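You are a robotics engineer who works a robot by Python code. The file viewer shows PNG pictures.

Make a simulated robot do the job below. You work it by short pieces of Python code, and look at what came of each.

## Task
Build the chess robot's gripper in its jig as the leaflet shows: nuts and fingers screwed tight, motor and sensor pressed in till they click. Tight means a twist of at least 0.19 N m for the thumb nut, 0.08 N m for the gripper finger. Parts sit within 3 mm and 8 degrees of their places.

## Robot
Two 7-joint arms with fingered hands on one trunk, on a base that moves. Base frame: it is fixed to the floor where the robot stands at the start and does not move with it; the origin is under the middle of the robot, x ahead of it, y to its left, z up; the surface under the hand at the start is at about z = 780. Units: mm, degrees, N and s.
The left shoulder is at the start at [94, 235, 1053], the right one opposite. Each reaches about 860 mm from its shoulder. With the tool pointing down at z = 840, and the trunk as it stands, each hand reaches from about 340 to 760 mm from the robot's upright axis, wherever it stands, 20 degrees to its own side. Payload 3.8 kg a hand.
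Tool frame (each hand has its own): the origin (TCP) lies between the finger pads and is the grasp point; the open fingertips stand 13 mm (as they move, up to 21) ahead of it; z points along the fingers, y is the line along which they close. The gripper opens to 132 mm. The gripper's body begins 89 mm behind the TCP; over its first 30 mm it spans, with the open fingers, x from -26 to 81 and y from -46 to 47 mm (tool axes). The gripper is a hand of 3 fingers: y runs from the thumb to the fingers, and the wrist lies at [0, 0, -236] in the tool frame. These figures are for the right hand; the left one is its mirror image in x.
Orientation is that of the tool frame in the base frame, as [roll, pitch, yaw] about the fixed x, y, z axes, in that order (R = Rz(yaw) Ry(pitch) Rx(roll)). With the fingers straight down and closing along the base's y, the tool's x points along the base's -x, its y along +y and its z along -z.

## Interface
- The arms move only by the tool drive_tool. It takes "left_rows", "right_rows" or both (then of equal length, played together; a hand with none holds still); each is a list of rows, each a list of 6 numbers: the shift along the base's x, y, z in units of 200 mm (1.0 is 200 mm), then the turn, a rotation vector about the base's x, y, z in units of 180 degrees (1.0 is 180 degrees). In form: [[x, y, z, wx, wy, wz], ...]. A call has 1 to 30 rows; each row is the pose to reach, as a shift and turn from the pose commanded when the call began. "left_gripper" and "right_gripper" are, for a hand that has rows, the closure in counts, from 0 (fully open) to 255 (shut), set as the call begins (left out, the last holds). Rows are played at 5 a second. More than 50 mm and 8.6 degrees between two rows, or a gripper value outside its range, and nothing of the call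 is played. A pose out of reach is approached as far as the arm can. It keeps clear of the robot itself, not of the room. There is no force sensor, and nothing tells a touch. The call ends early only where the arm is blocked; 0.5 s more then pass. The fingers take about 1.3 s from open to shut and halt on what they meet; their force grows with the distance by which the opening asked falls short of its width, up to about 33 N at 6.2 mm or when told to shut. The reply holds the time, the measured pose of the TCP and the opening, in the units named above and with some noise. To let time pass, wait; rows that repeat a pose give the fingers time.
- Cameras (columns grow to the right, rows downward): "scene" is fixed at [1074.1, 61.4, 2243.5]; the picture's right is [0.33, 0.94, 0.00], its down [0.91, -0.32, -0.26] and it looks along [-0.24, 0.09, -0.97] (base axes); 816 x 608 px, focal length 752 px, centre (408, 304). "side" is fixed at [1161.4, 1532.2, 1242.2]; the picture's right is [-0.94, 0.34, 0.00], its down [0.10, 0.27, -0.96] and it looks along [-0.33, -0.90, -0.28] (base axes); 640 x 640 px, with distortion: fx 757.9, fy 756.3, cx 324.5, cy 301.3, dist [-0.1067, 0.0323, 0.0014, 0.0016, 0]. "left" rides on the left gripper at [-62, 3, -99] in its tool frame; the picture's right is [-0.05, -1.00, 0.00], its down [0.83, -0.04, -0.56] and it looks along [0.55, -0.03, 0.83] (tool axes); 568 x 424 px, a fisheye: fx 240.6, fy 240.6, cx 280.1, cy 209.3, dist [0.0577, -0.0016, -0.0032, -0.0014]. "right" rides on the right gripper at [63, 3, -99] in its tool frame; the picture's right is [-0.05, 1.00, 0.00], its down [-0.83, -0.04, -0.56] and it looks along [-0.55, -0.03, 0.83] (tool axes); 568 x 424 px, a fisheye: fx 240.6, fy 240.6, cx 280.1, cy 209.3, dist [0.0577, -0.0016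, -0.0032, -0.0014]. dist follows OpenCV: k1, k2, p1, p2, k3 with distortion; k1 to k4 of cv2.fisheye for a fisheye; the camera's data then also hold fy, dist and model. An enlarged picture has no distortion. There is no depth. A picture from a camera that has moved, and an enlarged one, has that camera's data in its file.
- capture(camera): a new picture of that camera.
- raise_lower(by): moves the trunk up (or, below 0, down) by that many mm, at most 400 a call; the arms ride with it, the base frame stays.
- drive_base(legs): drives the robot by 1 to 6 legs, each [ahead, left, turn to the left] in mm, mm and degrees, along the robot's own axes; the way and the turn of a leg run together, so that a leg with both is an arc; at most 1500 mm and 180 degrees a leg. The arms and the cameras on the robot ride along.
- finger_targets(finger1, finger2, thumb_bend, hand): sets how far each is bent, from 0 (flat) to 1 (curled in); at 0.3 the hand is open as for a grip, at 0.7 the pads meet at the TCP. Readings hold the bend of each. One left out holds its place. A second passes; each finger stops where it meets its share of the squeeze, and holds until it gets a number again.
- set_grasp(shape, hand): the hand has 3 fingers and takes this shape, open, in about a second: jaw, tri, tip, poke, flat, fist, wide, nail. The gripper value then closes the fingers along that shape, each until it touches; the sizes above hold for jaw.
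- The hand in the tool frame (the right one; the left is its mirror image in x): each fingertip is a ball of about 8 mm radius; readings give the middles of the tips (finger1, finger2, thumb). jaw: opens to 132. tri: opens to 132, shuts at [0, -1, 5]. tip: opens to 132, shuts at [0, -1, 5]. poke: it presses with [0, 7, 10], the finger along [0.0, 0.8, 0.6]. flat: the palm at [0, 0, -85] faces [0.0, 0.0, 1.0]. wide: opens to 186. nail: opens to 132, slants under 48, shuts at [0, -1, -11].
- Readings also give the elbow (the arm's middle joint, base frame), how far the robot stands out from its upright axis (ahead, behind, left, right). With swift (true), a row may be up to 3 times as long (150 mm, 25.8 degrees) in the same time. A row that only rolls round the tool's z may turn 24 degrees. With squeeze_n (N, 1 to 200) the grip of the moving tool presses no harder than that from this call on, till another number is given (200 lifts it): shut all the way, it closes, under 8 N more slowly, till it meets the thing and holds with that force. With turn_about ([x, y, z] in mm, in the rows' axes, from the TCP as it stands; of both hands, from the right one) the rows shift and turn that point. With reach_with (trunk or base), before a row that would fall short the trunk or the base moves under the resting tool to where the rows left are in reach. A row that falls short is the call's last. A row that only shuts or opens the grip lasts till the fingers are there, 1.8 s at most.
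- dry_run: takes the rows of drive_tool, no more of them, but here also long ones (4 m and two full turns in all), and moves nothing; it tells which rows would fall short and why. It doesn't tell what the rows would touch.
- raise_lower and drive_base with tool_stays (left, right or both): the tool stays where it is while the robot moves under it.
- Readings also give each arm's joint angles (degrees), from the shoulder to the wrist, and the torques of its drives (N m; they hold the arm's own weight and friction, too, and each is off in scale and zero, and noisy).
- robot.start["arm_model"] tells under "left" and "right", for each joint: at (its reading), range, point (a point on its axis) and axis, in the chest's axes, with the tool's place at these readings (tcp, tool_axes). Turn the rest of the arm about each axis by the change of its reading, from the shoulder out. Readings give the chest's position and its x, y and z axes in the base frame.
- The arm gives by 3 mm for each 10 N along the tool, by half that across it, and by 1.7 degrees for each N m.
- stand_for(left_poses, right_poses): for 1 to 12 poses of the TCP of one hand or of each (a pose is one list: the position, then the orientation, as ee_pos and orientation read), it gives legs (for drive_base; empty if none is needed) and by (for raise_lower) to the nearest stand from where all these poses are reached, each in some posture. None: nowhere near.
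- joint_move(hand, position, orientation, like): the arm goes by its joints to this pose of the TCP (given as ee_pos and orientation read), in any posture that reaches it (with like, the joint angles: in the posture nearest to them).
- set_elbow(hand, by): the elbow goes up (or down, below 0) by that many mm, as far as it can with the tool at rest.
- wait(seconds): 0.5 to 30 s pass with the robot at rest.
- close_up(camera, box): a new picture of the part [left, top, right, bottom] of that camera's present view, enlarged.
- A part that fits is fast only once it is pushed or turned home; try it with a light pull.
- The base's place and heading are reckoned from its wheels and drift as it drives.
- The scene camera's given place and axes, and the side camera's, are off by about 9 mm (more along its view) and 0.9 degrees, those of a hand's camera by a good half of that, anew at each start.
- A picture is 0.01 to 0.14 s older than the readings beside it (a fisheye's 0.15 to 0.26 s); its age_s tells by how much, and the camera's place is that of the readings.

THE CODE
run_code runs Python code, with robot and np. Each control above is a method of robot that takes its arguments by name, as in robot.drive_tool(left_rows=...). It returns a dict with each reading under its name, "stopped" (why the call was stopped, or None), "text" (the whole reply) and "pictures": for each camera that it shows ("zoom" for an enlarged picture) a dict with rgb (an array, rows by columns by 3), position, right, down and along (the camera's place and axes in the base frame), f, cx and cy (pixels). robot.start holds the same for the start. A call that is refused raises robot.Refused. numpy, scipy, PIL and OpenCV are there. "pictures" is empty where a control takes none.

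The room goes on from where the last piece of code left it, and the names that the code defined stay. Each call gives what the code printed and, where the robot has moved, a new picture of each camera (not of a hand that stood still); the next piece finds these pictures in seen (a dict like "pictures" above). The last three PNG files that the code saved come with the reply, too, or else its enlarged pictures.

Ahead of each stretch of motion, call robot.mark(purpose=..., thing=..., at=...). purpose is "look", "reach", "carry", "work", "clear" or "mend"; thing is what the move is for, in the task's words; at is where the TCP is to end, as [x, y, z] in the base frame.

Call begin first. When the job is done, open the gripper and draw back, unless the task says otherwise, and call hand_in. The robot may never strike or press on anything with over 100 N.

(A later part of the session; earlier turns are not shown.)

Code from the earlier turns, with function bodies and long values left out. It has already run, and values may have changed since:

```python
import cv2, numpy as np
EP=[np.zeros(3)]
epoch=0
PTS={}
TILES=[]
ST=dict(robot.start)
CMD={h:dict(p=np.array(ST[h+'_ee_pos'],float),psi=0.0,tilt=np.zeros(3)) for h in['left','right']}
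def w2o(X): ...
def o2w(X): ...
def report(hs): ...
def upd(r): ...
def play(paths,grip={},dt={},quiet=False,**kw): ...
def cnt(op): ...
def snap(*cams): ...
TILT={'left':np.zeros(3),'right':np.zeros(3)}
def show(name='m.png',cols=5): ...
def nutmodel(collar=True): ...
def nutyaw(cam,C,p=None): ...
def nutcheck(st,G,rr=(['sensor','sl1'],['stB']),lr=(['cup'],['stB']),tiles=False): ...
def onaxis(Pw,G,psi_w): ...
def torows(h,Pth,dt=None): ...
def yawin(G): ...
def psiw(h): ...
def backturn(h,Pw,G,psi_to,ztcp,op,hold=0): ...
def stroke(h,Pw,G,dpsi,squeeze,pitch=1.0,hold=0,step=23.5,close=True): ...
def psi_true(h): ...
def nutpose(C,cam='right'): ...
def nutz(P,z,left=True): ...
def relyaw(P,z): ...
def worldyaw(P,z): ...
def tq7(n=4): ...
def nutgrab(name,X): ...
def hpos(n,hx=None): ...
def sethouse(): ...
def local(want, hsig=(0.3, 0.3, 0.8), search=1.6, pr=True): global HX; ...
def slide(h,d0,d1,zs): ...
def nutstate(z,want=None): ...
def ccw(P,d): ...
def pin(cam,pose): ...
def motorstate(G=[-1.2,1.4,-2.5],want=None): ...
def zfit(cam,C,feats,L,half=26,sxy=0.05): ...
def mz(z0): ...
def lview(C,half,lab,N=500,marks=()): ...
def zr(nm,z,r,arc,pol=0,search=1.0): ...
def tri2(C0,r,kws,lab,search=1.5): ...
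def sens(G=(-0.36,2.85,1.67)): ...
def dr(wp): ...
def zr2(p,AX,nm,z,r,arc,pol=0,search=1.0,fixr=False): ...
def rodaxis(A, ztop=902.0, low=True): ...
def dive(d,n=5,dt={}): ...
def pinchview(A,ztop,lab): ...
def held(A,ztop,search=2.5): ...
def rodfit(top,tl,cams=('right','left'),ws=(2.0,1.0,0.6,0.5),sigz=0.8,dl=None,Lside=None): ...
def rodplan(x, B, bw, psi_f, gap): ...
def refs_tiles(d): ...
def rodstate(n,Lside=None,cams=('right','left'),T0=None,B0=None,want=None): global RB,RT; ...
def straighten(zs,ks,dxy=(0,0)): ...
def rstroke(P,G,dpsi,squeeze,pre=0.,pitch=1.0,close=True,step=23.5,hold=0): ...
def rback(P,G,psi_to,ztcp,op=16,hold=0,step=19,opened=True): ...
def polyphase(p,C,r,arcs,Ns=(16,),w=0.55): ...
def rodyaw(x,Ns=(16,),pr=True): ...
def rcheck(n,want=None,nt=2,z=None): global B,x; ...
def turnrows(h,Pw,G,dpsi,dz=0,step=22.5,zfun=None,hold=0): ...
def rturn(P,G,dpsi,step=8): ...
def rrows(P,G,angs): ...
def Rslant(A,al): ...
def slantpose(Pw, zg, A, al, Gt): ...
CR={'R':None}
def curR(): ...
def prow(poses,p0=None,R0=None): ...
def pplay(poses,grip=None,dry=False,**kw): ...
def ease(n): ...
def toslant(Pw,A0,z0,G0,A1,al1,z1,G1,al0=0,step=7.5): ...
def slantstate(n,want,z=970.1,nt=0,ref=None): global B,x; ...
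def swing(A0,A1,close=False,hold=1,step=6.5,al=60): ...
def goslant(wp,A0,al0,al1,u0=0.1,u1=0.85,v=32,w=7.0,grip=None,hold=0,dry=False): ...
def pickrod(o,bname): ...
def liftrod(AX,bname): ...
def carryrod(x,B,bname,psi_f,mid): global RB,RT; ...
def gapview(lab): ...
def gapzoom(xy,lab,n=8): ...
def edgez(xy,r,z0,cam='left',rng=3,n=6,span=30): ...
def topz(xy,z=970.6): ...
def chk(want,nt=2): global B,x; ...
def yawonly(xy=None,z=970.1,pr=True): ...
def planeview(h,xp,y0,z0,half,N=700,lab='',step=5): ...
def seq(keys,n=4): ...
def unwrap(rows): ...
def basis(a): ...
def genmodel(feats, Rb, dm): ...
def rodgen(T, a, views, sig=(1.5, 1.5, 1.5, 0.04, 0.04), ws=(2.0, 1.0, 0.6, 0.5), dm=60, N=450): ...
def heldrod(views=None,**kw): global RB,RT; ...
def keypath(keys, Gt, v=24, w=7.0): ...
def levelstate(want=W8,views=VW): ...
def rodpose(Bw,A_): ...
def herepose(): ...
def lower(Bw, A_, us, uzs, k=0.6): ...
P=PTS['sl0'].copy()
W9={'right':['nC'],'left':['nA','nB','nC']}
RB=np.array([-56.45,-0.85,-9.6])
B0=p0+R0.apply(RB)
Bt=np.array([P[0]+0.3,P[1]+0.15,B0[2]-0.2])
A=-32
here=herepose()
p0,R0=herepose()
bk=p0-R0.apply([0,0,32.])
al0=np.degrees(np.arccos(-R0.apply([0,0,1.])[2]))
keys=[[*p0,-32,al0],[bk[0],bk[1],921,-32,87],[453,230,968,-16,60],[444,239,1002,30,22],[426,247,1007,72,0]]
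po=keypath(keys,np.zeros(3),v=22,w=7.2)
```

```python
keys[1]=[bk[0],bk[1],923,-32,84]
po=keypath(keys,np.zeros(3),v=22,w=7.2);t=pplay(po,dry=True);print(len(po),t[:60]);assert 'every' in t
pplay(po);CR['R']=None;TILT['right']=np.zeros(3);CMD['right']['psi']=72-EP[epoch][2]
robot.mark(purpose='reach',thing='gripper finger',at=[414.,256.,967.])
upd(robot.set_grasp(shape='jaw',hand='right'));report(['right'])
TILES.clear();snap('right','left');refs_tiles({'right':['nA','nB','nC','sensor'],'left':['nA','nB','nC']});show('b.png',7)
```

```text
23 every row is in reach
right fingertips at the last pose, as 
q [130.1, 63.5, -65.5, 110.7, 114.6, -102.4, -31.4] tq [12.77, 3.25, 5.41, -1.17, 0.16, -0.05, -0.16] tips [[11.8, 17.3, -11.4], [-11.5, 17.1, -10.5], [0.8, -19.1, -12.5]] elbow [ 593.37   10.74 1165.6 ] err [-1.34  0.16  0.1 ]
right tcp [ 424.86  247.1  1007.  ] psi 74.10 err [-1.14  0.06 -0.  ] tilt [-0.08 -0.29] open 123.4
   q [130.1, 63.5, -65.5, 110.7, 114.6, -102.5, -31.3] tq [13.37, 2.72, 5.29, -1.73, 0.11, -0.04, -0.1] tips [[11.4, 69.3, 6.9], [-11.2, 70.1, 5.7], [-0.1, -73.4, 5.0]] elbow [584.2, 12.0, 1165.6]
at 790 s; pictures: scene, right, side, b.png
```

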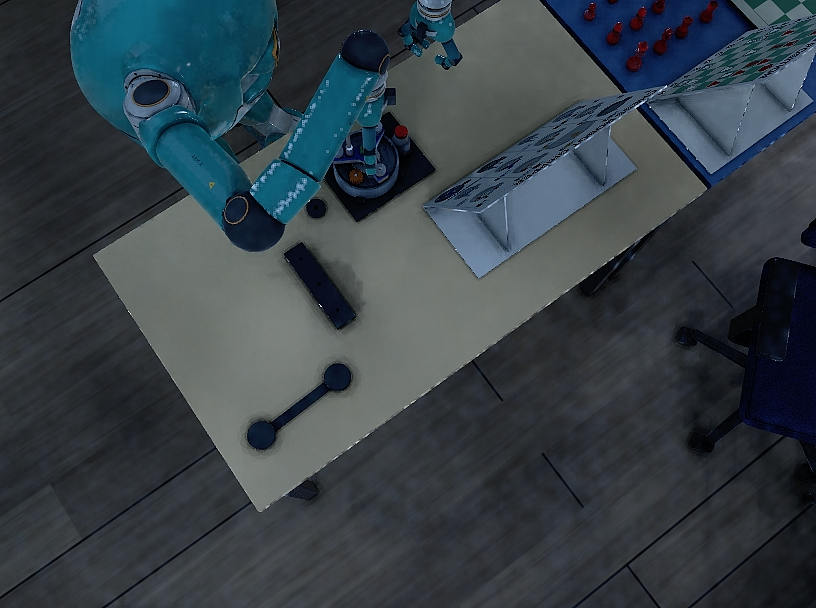

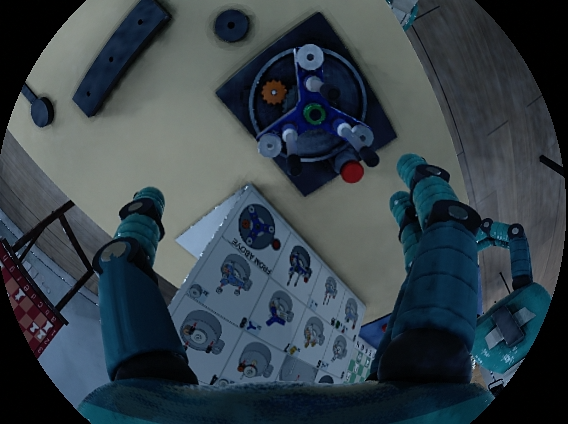

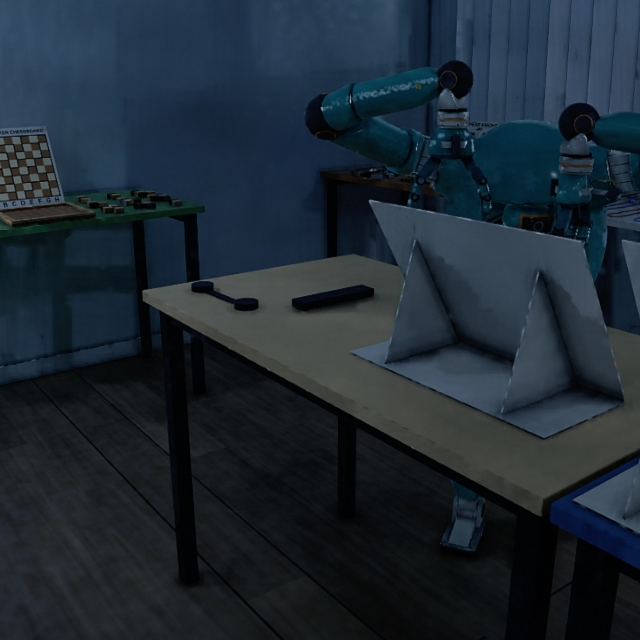

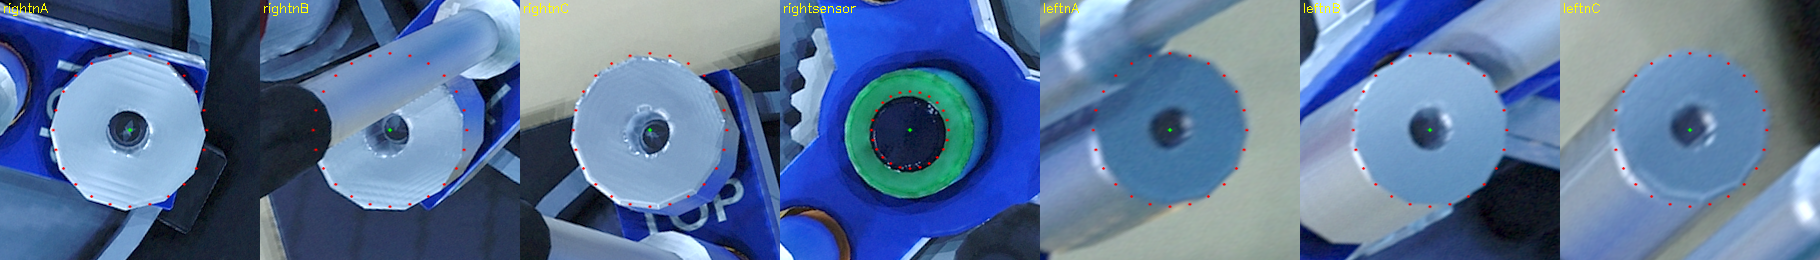

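```python
WA={'right':['nA','nC','sensor'],'left':['nA','nB','nC']};P=np.array([417.0,251.3,PTS['sl0'][2]])
TILES.clear();x,B=rodstate('sl0',Lside=97,want=WA,T0=np.array([*P[:2],973.1]),B0=np.array([*P[:2],973.1-112.3]));o=rodyaw(x)
print('edges: f1',topz([366.85,264.35],970.1)[0],'f2',topz([380.6,214.3],970.1)[0],'f3',topz(x[:2],x[2]));show('a.png',4)
```

```text
housing [ 0.01 -0.62 -1.01] off: [] median 0.09
top [417.28 250.99 973.16] tip [417.09 251.51 860.86] lean deg [ 0.1  -0.27] | in tool top [-1.6   9.85 33.62] tip [ -2.58  10.28 145.91]
tip-boss [-0.59 -0.35 -5.32] top-boss [ -0.4   -0.87 106.98] gap 2.98 arm err [ 0.18 -0.41 -0.21]
yaw collar [(16, 0.053, 17.9, 0.013)] rim [(16, 0.041, 4.3, 0.09)] low [(16, 0.033, 15.6, 0.013)]
edges: f1 970.6 f2 970.5500000000001 f3 (np.float64(973.4562810736481), (np.float64(16.18788865913366), np.float32(175.90503), np.float32(14.57936)))
at 790 s; pictures: a.png
```

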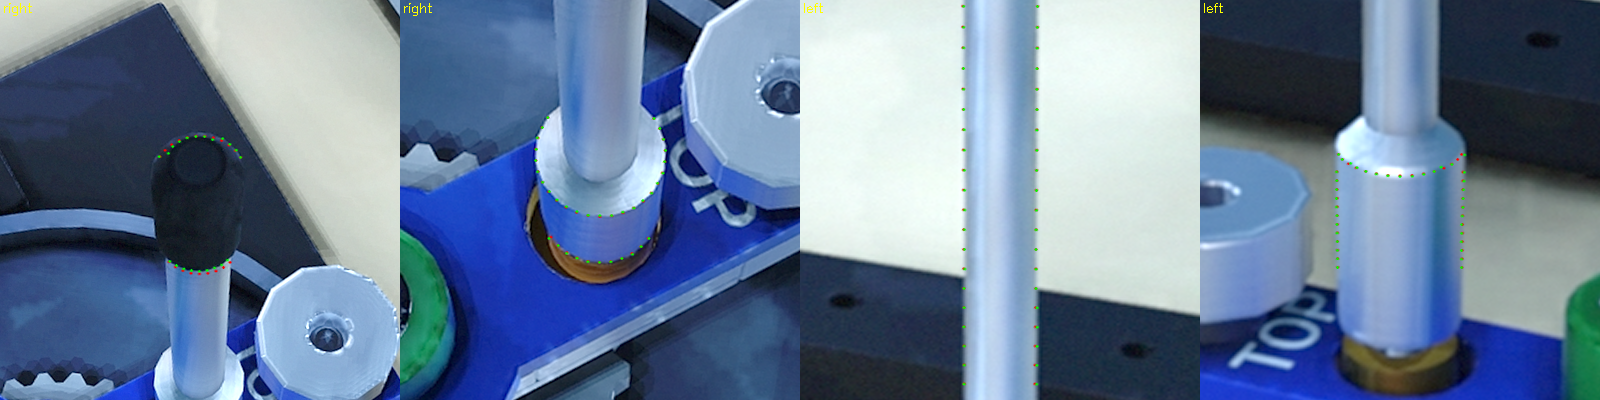

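```python
P=np.array([417.1,251.35,PTS['sl0'][2]]);G=np.array([5.6,1.4]);c=o2w(CMD['right']['p']);ps=psiw('right')
dp=np.cumsum([3,6,7.8,7.8,7.8,7.8,7.8,7.8,7.8,7,5,2.4,0,0,0]);zs=[1006.8,1006,1005,1003.5,1001.5,999,995,988,980,973,968.8,967.3,967.3,967.3,967.3];us=[.08,.25,.5,.75,.92,1]+[1]*9
rows=np.array([[*w2o([*(c[:2]+(onaxis(P,G,ps+d)-c[:2])*u),z]),CMD['right']['psi']+d] for d,z,u in zip(dp,zs,us)])
t=robot.dry_run(right_rows=torows('right',rows))['text'];assert 'every' in t
play({'right':rows},{'right':cnt(15)})
TILES.clear();snap('right','left');refs_tiles({'right':['nA','nB','nC','sensor']});show('b.png',7)
pinchview(P,973.1,'pinch');show('a.png',1)
```

```text
right tcp [412.86 255.83 967.3 ] psi 152.10 err [-0.11  0.46  0.  ] tilt [ 0.04 -0.14] open 15.8
   q [122.6, 59.7, -62.0, 113.7, 108.7, -101.8, -105.1] tq [13.98, 3.9, 5.33, -1.51, 0.03, -0.07, -0.1] tips [[12.6, 16.0, 5.5], [-11.8, 14.7, 5.6], [-0.2, -15.3, 4.1]] elbow [587.8, 28.9, 1132.9]
at 794 s; pictures: scene, right, side, b.png, a.png
```

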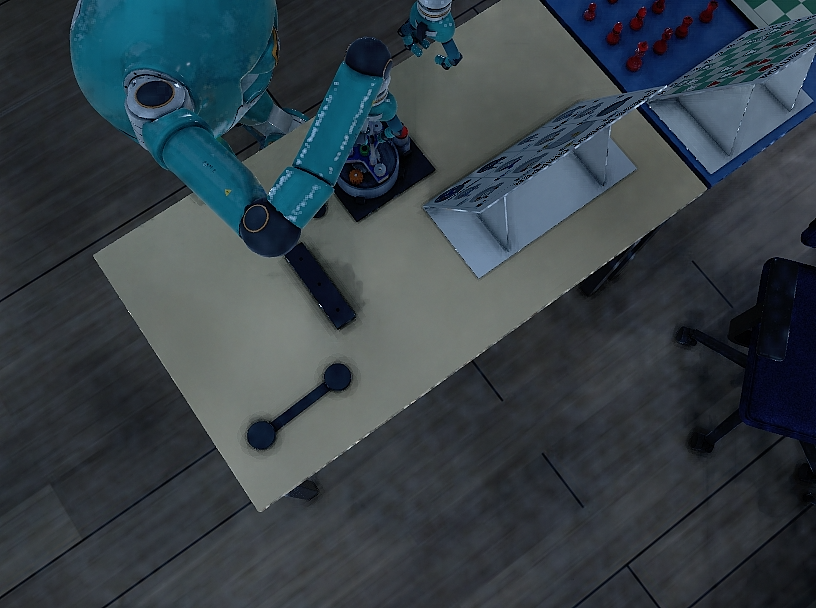

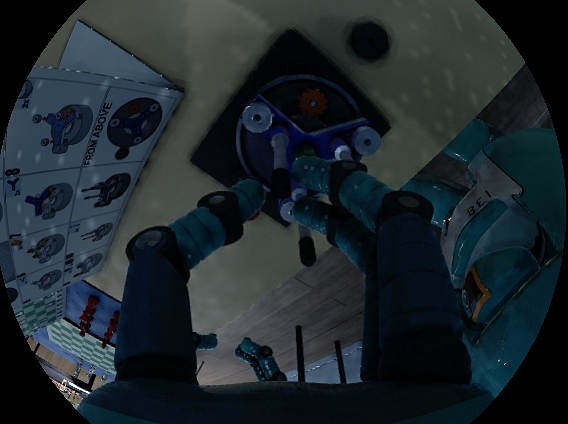

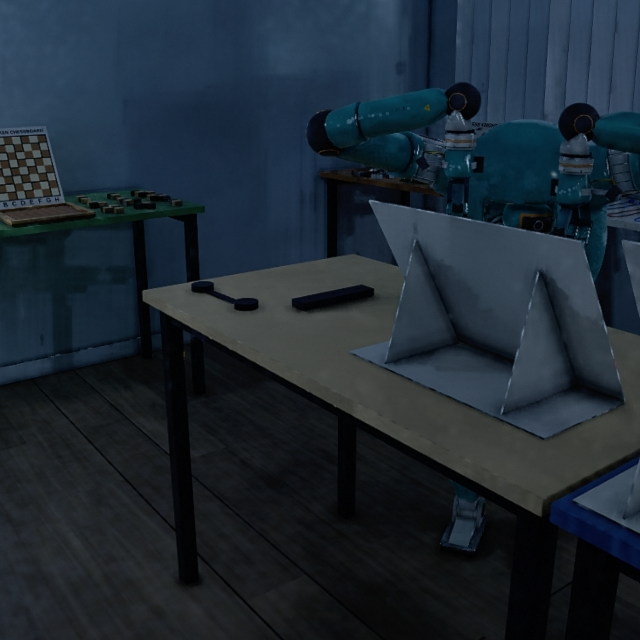

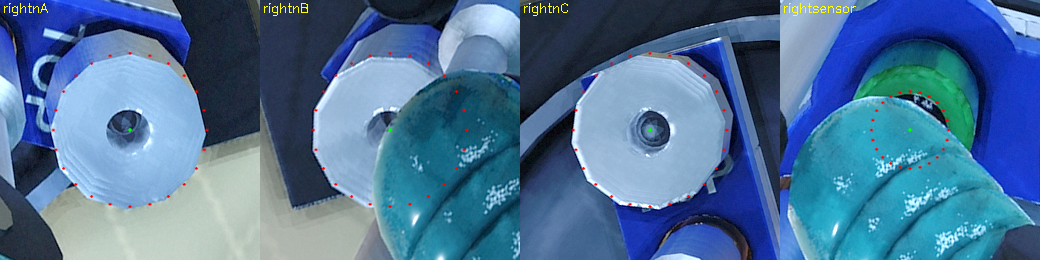

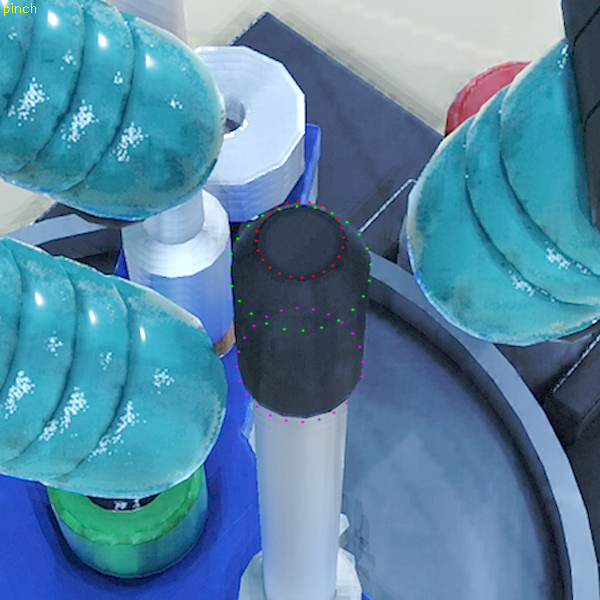

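```python
WB={'right':['nA','nC'],'left':['nA','nB','nC']}
def st3(want,z,pic=True):
    global x,B
    TILES.clear();x,B=rodstate('sl0',Lside=97,want=want,T0=np.array([*P[:2],z]),B0=np.array([*P[:2],z-112.3]));y=yawonly(x[:2]+(B[:2]-x[:2])*0.73,x[2],pr=False)
    g=topz(x[:2]+(B[:2]-x[:2])*0.18,x[2])[0]-topz([366.85,264.35],970.1)[0]
    print('yaw %.1f hand %.1f rod-hand %.1f; rubber edge above finger 1: %.2f'%(y,psi_true('right'),(y-psi_true('right'))%22.5,g),ST['right_fingertips'],'tq7',ST['right_joint torques'][6])
    pinchview(P,x[2],'pinch');return g
st3(WB,973.1)
robot.mark(purpose='work',thing='gripper finger',at=[float(P[0]-4),float(P[1]),965.])
G=np.array([6.0,1.6]);rstroke(P,G,-116-psiw('right'),19,step=19,hold=2,pre=0.6,pitch=0.8)
TILES.clear();snap('right','left');refs_tiles({'right':['nA','nB','nC','sensor']});show('b.png',7)
st3({'left':['nA','nB','nC']},972.4);show('a.png',3)
```

```text
housing [-0.09 -0.61 -1.02] off: [] median 0.10
top [416.89 251.22 973.01] tip [417.03 251.46 860.71] lean deg [-0.07 -0.12] | in tool top [ 5.24  1.54 -5.86] tip [  5.     1.07 106.44]
tip-boss [-0.55 -0.42 -5.47] top-boss [ -0.69  -0.66 106.83] gap 2.83 arm err [ 0.17 -0.21 -0.17]
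yaw 17.8 hand -210.0 rod-hand 2.8; rubber edge above finger 1: 2.96 [[12.6, 16.0, 5.5], [-11.8, 14.7, 5.6], [-0.2, -15.3, 4.1]] tq7 -0.1
t 4.8 psi -116 j7 153.1 tq7 -0.15 [[12.3, 10.0, 4.5], [-12.4, -0.1, 2.0], [-0.3, -6.7, 3.3]] err [0.   0.96 0.19]
housing [-0.13 -0.64 -1.02] off: [] median 0.14
top [417.66 249.22 972.56] tip [417.14 251.59 860.29] lean deg [ 0.26 -1.21] | in tool top [ 4.11  2.88 -6.6 ] tip [  5.68   1.39 105.68]
tip-boss [-0.4  -0.25 -5.89] top-boss [  0.12  -2.63 106.39] gap 2.39 arm err [ 0.25  0.13 -0.16]
yaw 16.4 hand -115.8 rod-hand 19.7; rubber edge above finger 1: 2.51 [[12.3, 10.0, 4.5], [-12.4, -0.1, 2.0], [-0.3, -6.7, 3.3]] tq7 -0.15
at 798 s; pictures: scene, right, side, b.png, a.png
```

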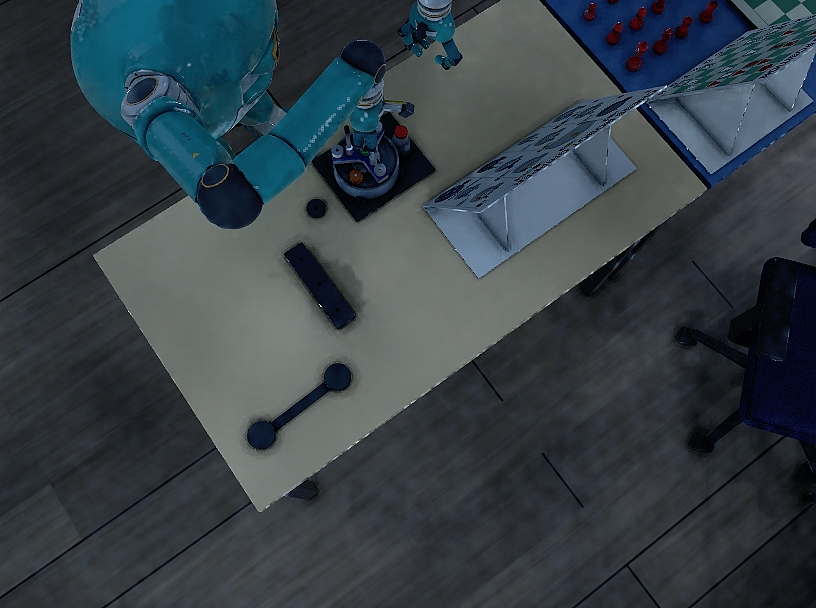

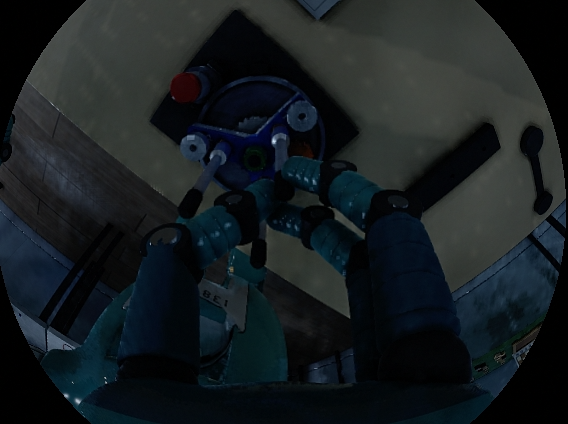

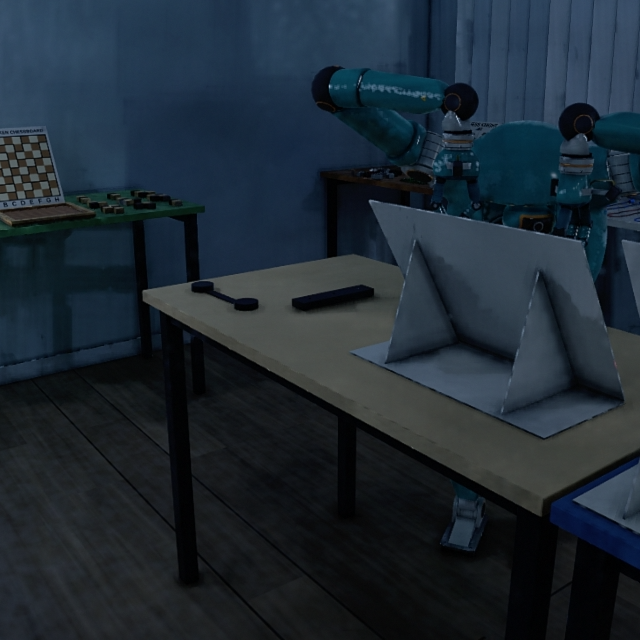

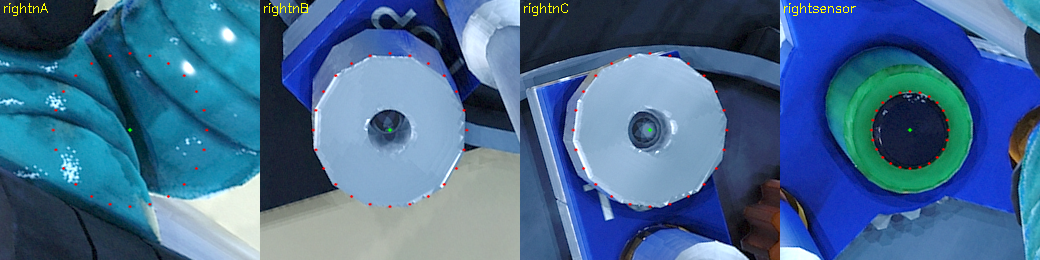

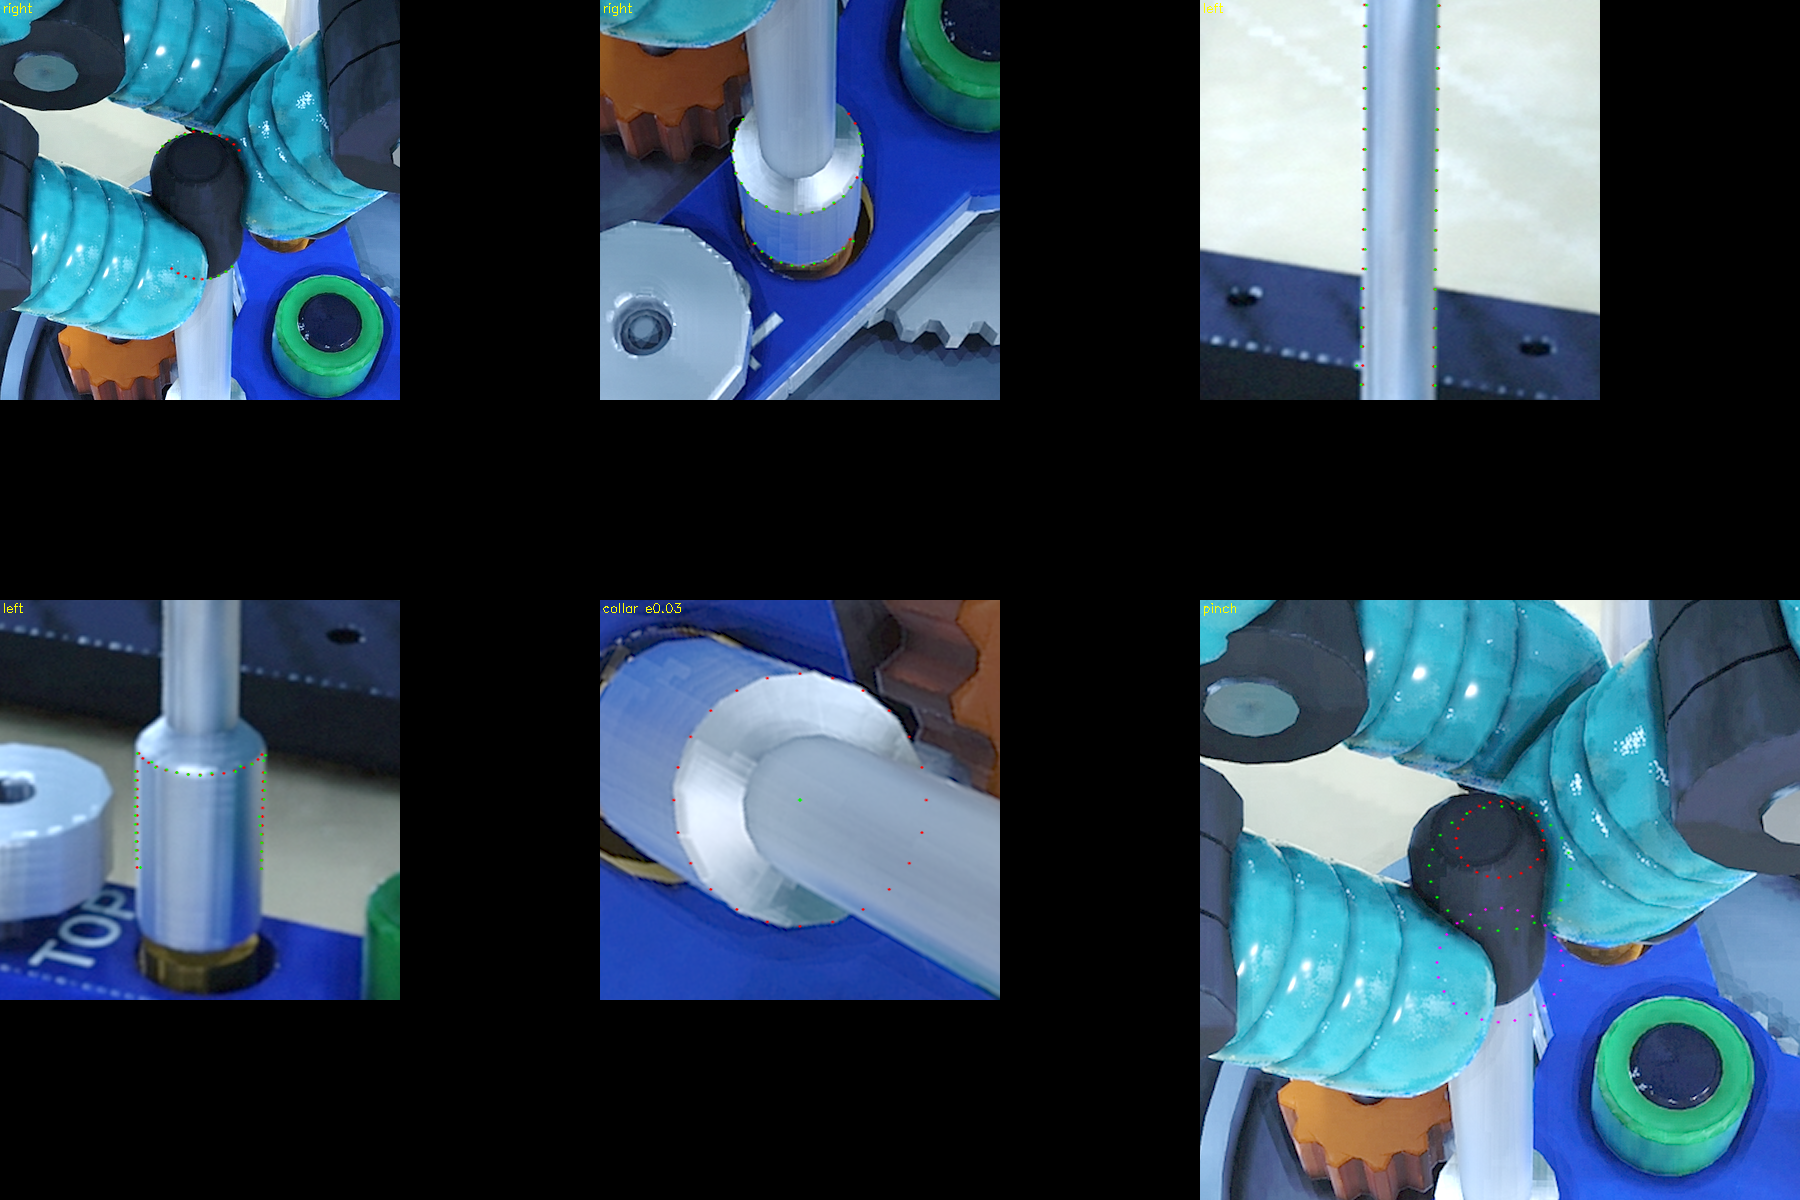

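```python
P=np.array([417.05,251.35,PTS['sl0'][2]]);G=np.array([6.5,1.6])
rback(P,G,208,966.5,op=15,hold=2,step=19,opened=False)
print(ST['right_joint angles'],ST['right_fingertips'])
WC={'right':['nC'],'left':['nA','nB','nC']};WD={'right':['nB','nC','sensor'],'left':['nA','nB','nC']}
st3(WC,972.5);show('b.png',3)
rstroke(P,G,-330,15,step=19,hold=2,pre=0.5,pitch=0.75)
st3(WD,971.8);show('a.png',3)
```

```text
[121.1, 59.6, -59.2, 115.2, 108.6, -103.2, -161.4] [[12.0, 14.9, 4.6], [-12.7, 15.4, 4.8], [-0.1, -15.8, 3.8]]
housing [-0.25 -0.54 -1.01] off: [] median 0.13
top [416.83 251.84 972.03] tip [416.86 251.76 859.73] lean deg [-0.01  0.04] | in tool top [ 7.09  0.52 -5.93] tip [  6.81   0.47 106.37]
tip-boss [-0.56 -0.19 -6.45] top-boss [ -0.59  -0.11 105.85] gap 1.85 arm err [-0.22 -0.73 -0.42]
yaw 14.4 hand -152.1 rod-hand 9.0; rubber edge above finger 1: 1.98 [[12.0, 14.9, 4.6], [-12.7, 15.4, 4.8], [-0.1, -15.8, 3.8]] tq7 -0.12
Traceback (most recent call last):
  File "code330", line 6, in <module>
    rstroke(P,G,-330,15,step=19,hold=2,pre=0.5,pitch=0.75)
    ~~~~~~~^^^^^^^^^^^^^^^^^^^^^^^^^^^^^^^^^^^^^^^^^^^^^^^
  File "code232", line 7, in rstroke
    t0=ST['time_s'];play({'right':rows},{'right':255} if close else {},quiet=True,squeeze_n=squeeze)
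                    ~~~~^^^^^^^^^^^^^^^^^^^^^^^^^^^^^^^^^^^^^^^^^^^^^^^^^^^^^^^^^^^^^^^^^^^^^^^^^^^^
  File "code16", line 53, in play
    r=upd(robot.drive_tool(**a,**kw))
          ~~~~~~~~~~~~~~~~^^^^^^^^^^
Refused: row 3 steps farther than a row can; nothing moved
at 805 s; pictures: scene, right, side, b.png
```

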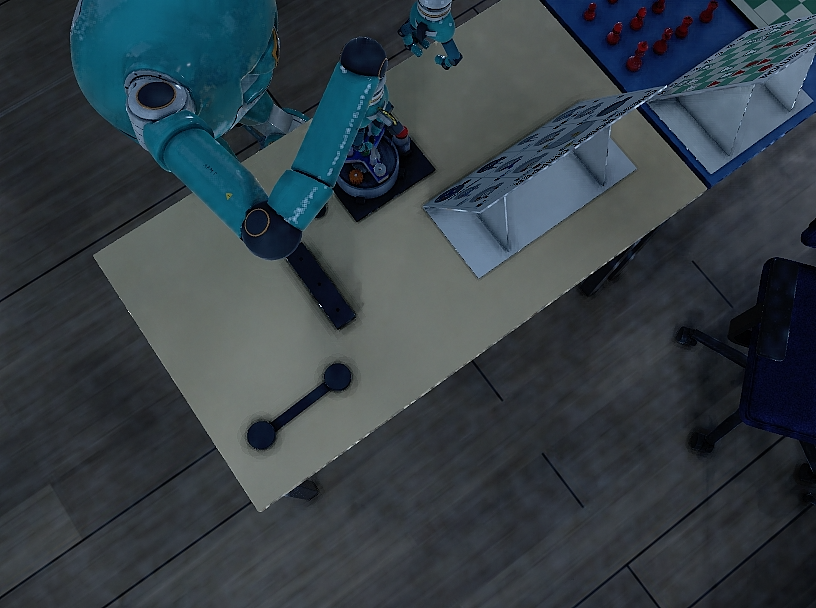

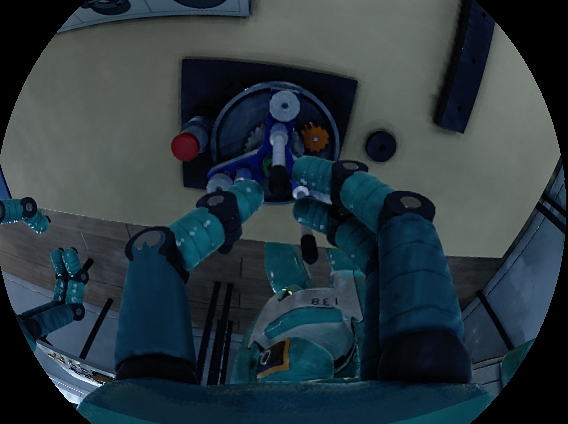

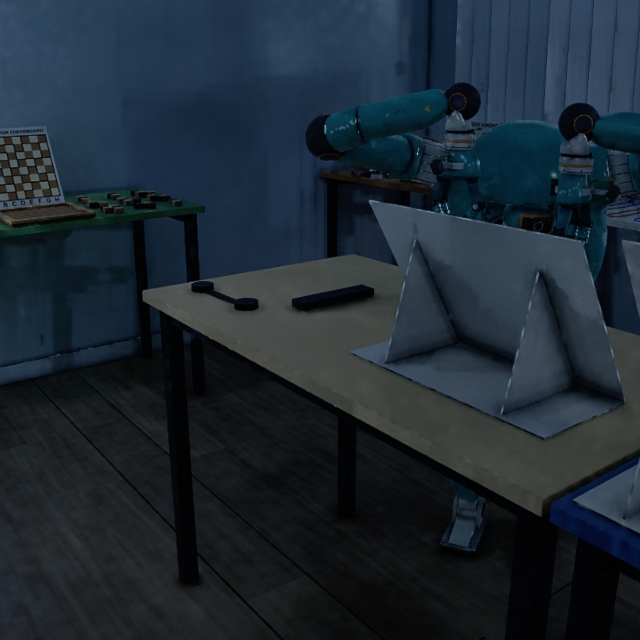

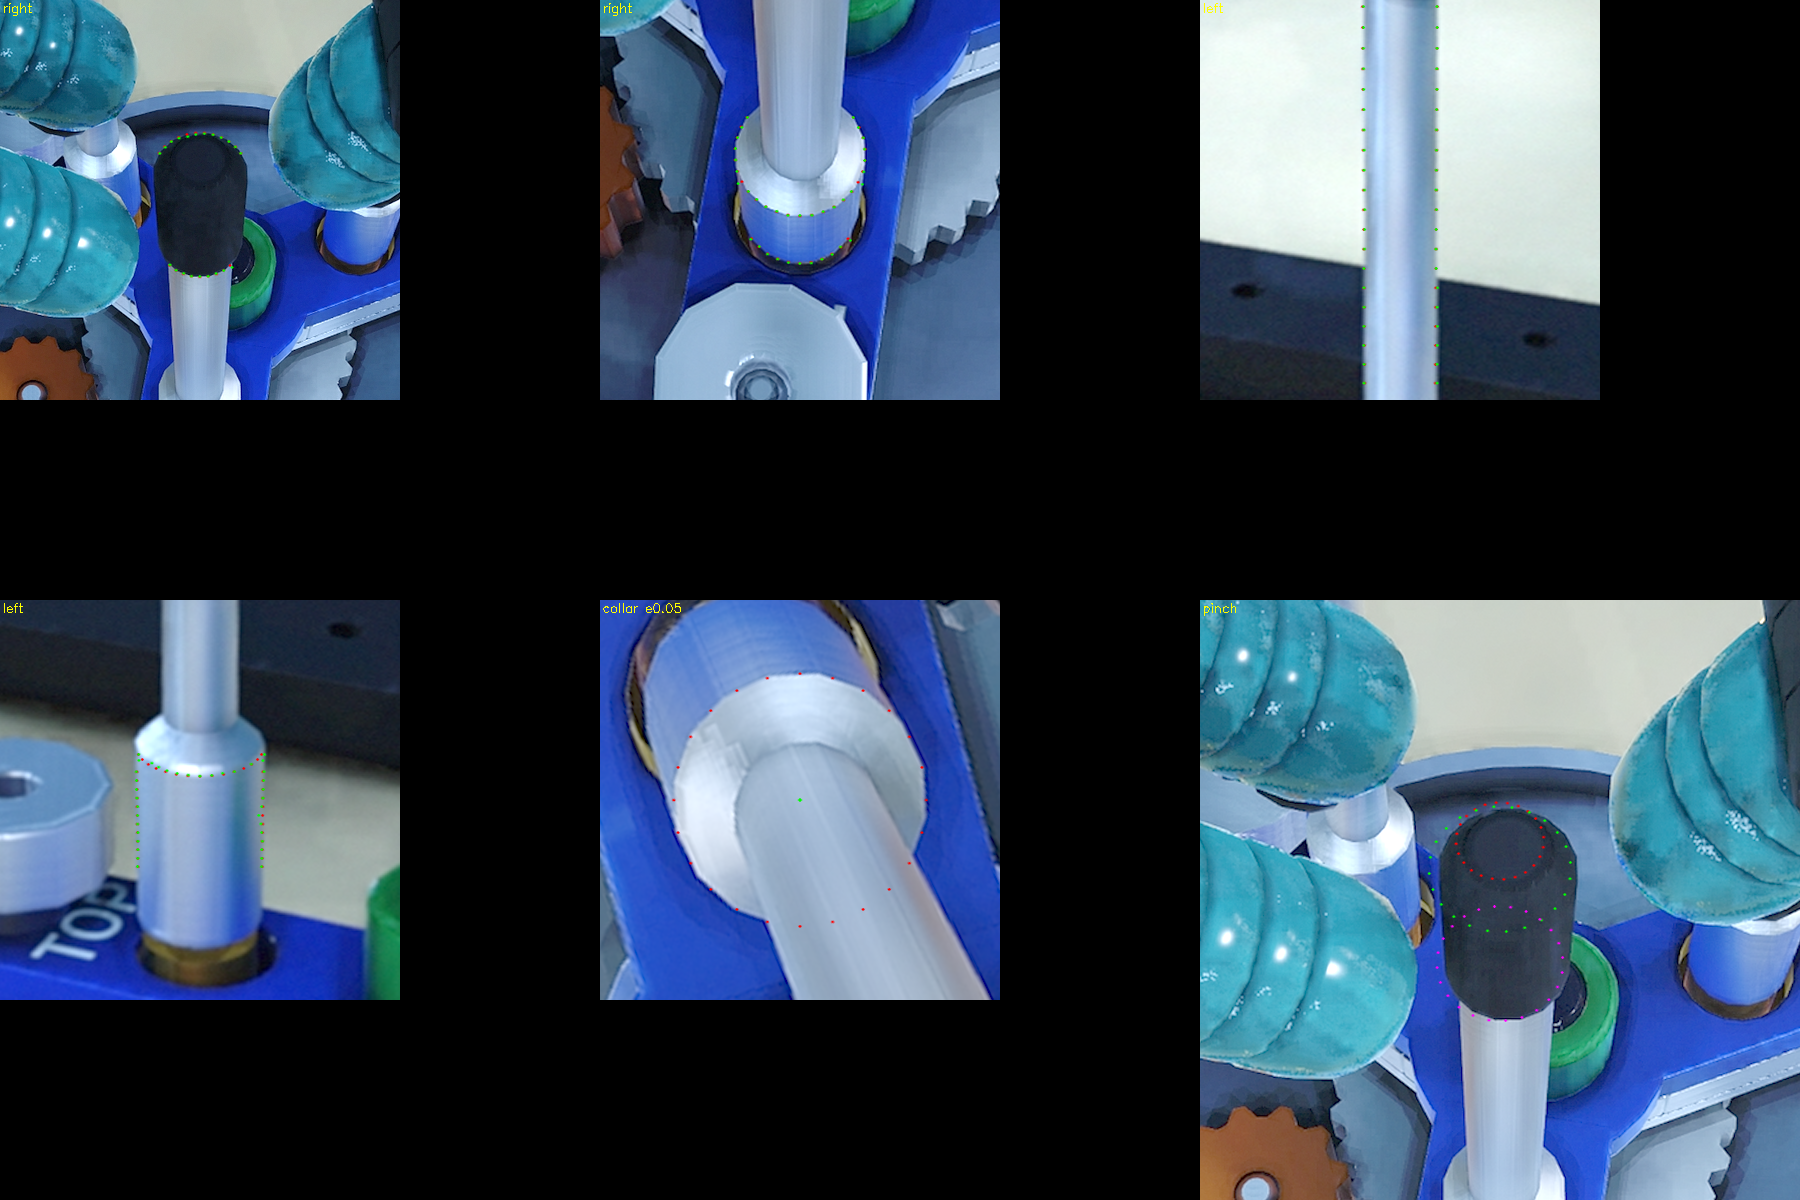

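```python
P=np.array([416.95,251.55,PTS['sl0'][2]]);G=np.array([6.4,1.5])
rstroke(P,G,-330,15,step=15.5,hold=2,pre=0.5,pitch=0.75)
st3(WD,971.5);show('a.png',3)
```

```text
t 5.8 psi -122 j7 157.9 tq7 -0.14 [[12.4, 10.1, 4.4], [-12.4, 1.0, 1.8], [0.2, -6.8, 3.4]] err [ 0.96  0.23 -1.11]
housing [-0.1 -0.5 -1. ] off: [] median 0.11
top [416.8  253.55 971.53] tip [416.88 251.75 859.25] lean deg [-0.04  0.92] | in tool top [ 8.07  0.07 -6.41] tip [  6.28   1.04 105.87]
tip-boss [-0.69 -0.24 -6.93] top-boss [ -0.77   1.56 105.36] gap 1.36 arm err [ 0.18 -0.16 -0.21]
yaw 20.3 hand -122.1 rod-hand 7.4; rubber edge above finger 1: 1.53 [[12.4, 10.1, 4.4], [-12.4, 1.0, 1.8], [0.2, -6.8, 3.4]] tq7 -0.14
at 811 s; pictures: scene, right, side, a.png
```

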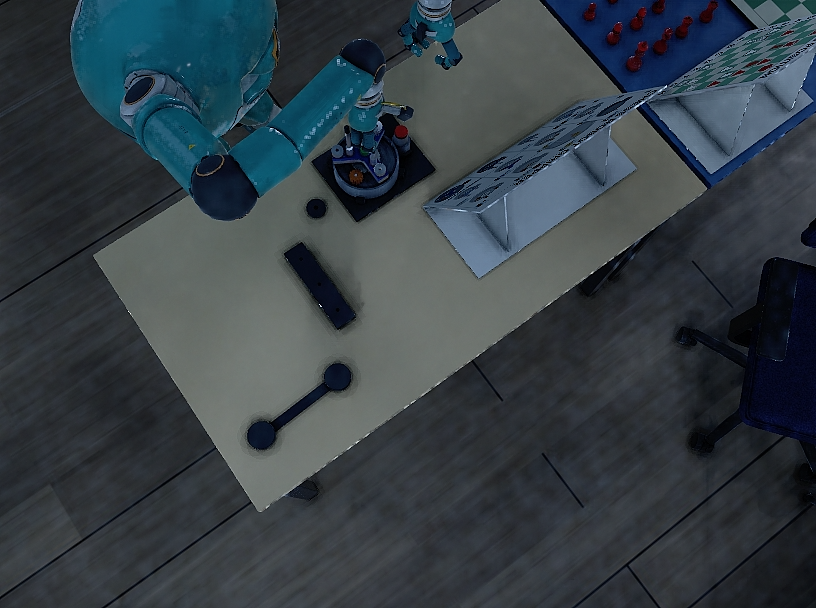

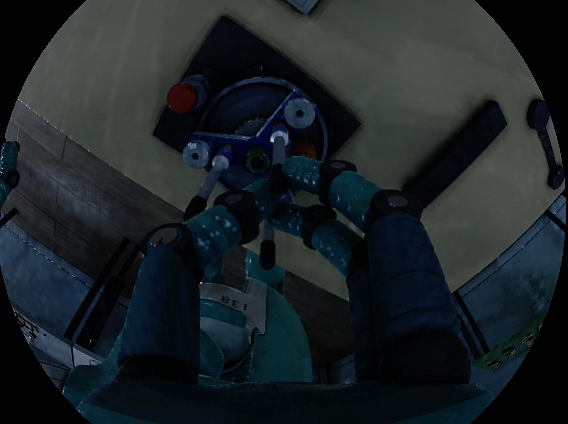

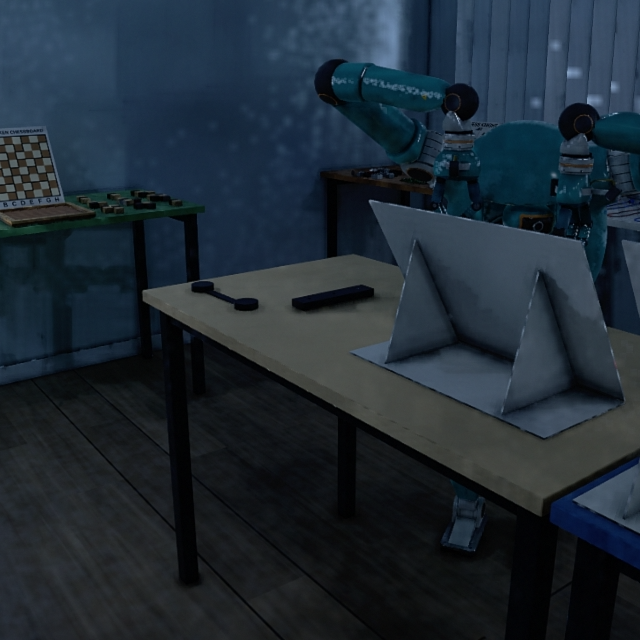

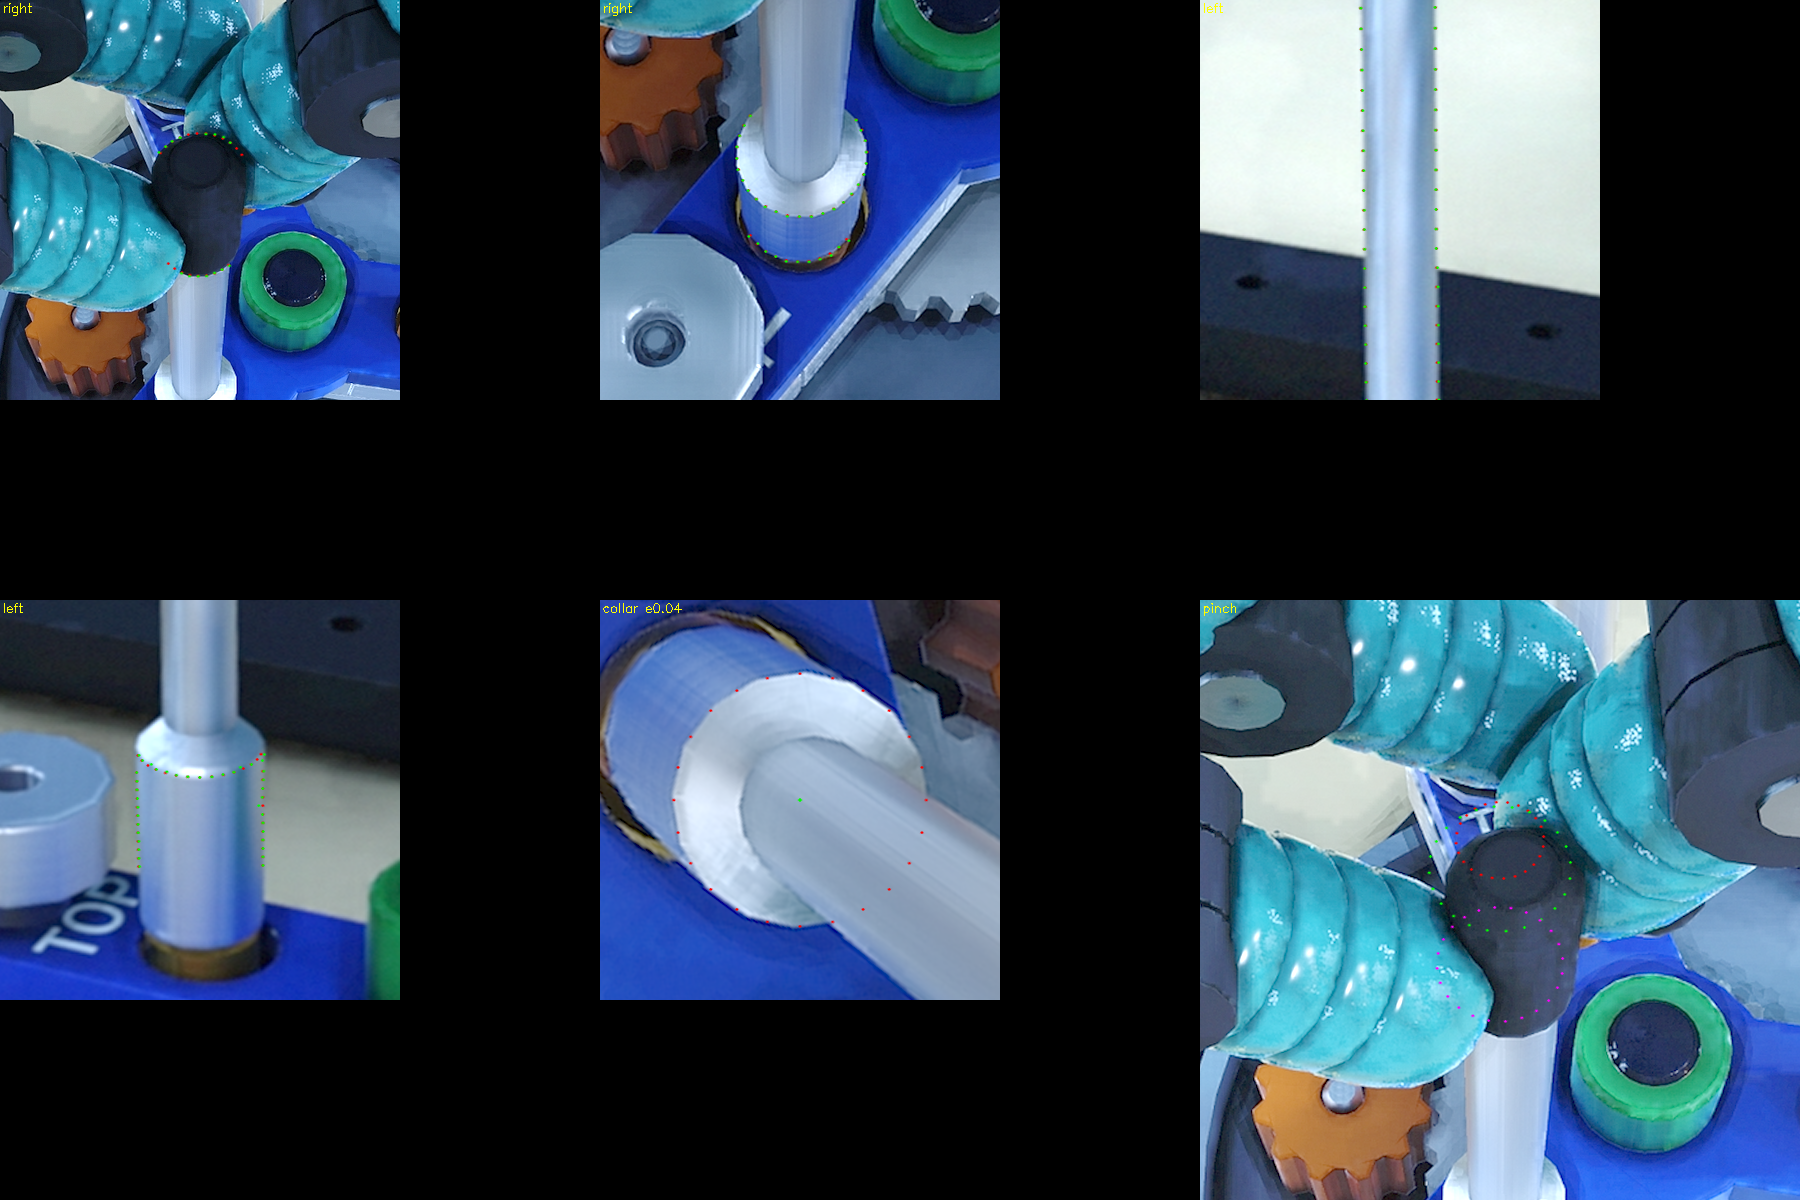

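```python
P=np.array([416.9,251.7,PTS['sl0'][2]]);G=np.array([5.9,1.7])
rback(P,G,208,965.4,op=15,hold=2,step=17,opened=False)
g=st3(WC,971.3);show('b.png',3)
if g>0.85:
    rstroke(P,G,-330,15,step=16.5,hold=2,pre=0.5,pitch=0.75)
    st3(WD,970.8);show('a.png',3)
```

```text
housing [-0.18 -0.52 -1.06] off: [] median 0.10
top [416.83 251.63 971.47] tip [416.75 251.65 859.17] lean deg [ 0.04 -0.01] | in tool top [ 5.55  1.97 -6.17] tip [  5.64   2.02 106.13]
tip-boss [-0.74 -0.29 -7.01] top-boss [ -0.67  -0.31 105.29] gap 1.29 arm err [ 0.1   0.33 -0.1 ]
yaw 18.8 hand -152.0 rod-hand 13.3; rubber edge above finger 1: 1.52 [[12.2, 14.7, 5.5], [-11.9, 15.1, 4.2], [0.1, -16.1, 4.4]] tq7 -0.11
t 5.4 psi -122 j7 158.0 tq7 -0.14 [[11.9, 9.8, 4.9], [-12.3, -0.6, 2.0], [0.0, -8.4, 3.4]] err [-0.46  1.25  0.29]
housing [-0.09 -0.48 -1.01] off: [] median 0.11
top [418.26 251.67 970.72] tip [416.89 251.69 858.43] lean deg [ 0.7  -0.01] | in tool top [ 5.86  2.09 -6.31] tip [  4.85   1.01 105.98]
tip-boss [-0.69 -0.32 -7.74] top-boss [  0.68  -0.34 104.55] gap 0.55 arm err [1.03 0.25 0.18]
yaw 19.1 hand -122.3 rod-hand 6.4; rubber edge above finger 1: 0.72 [[11.9, 9.8, 4.9], [-12.3, -0.6, 2.0], [0.0, -8.4, 3.4]] tq7 -0.14
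at 822 s; pictures: scene, side, b.png, a.png
```

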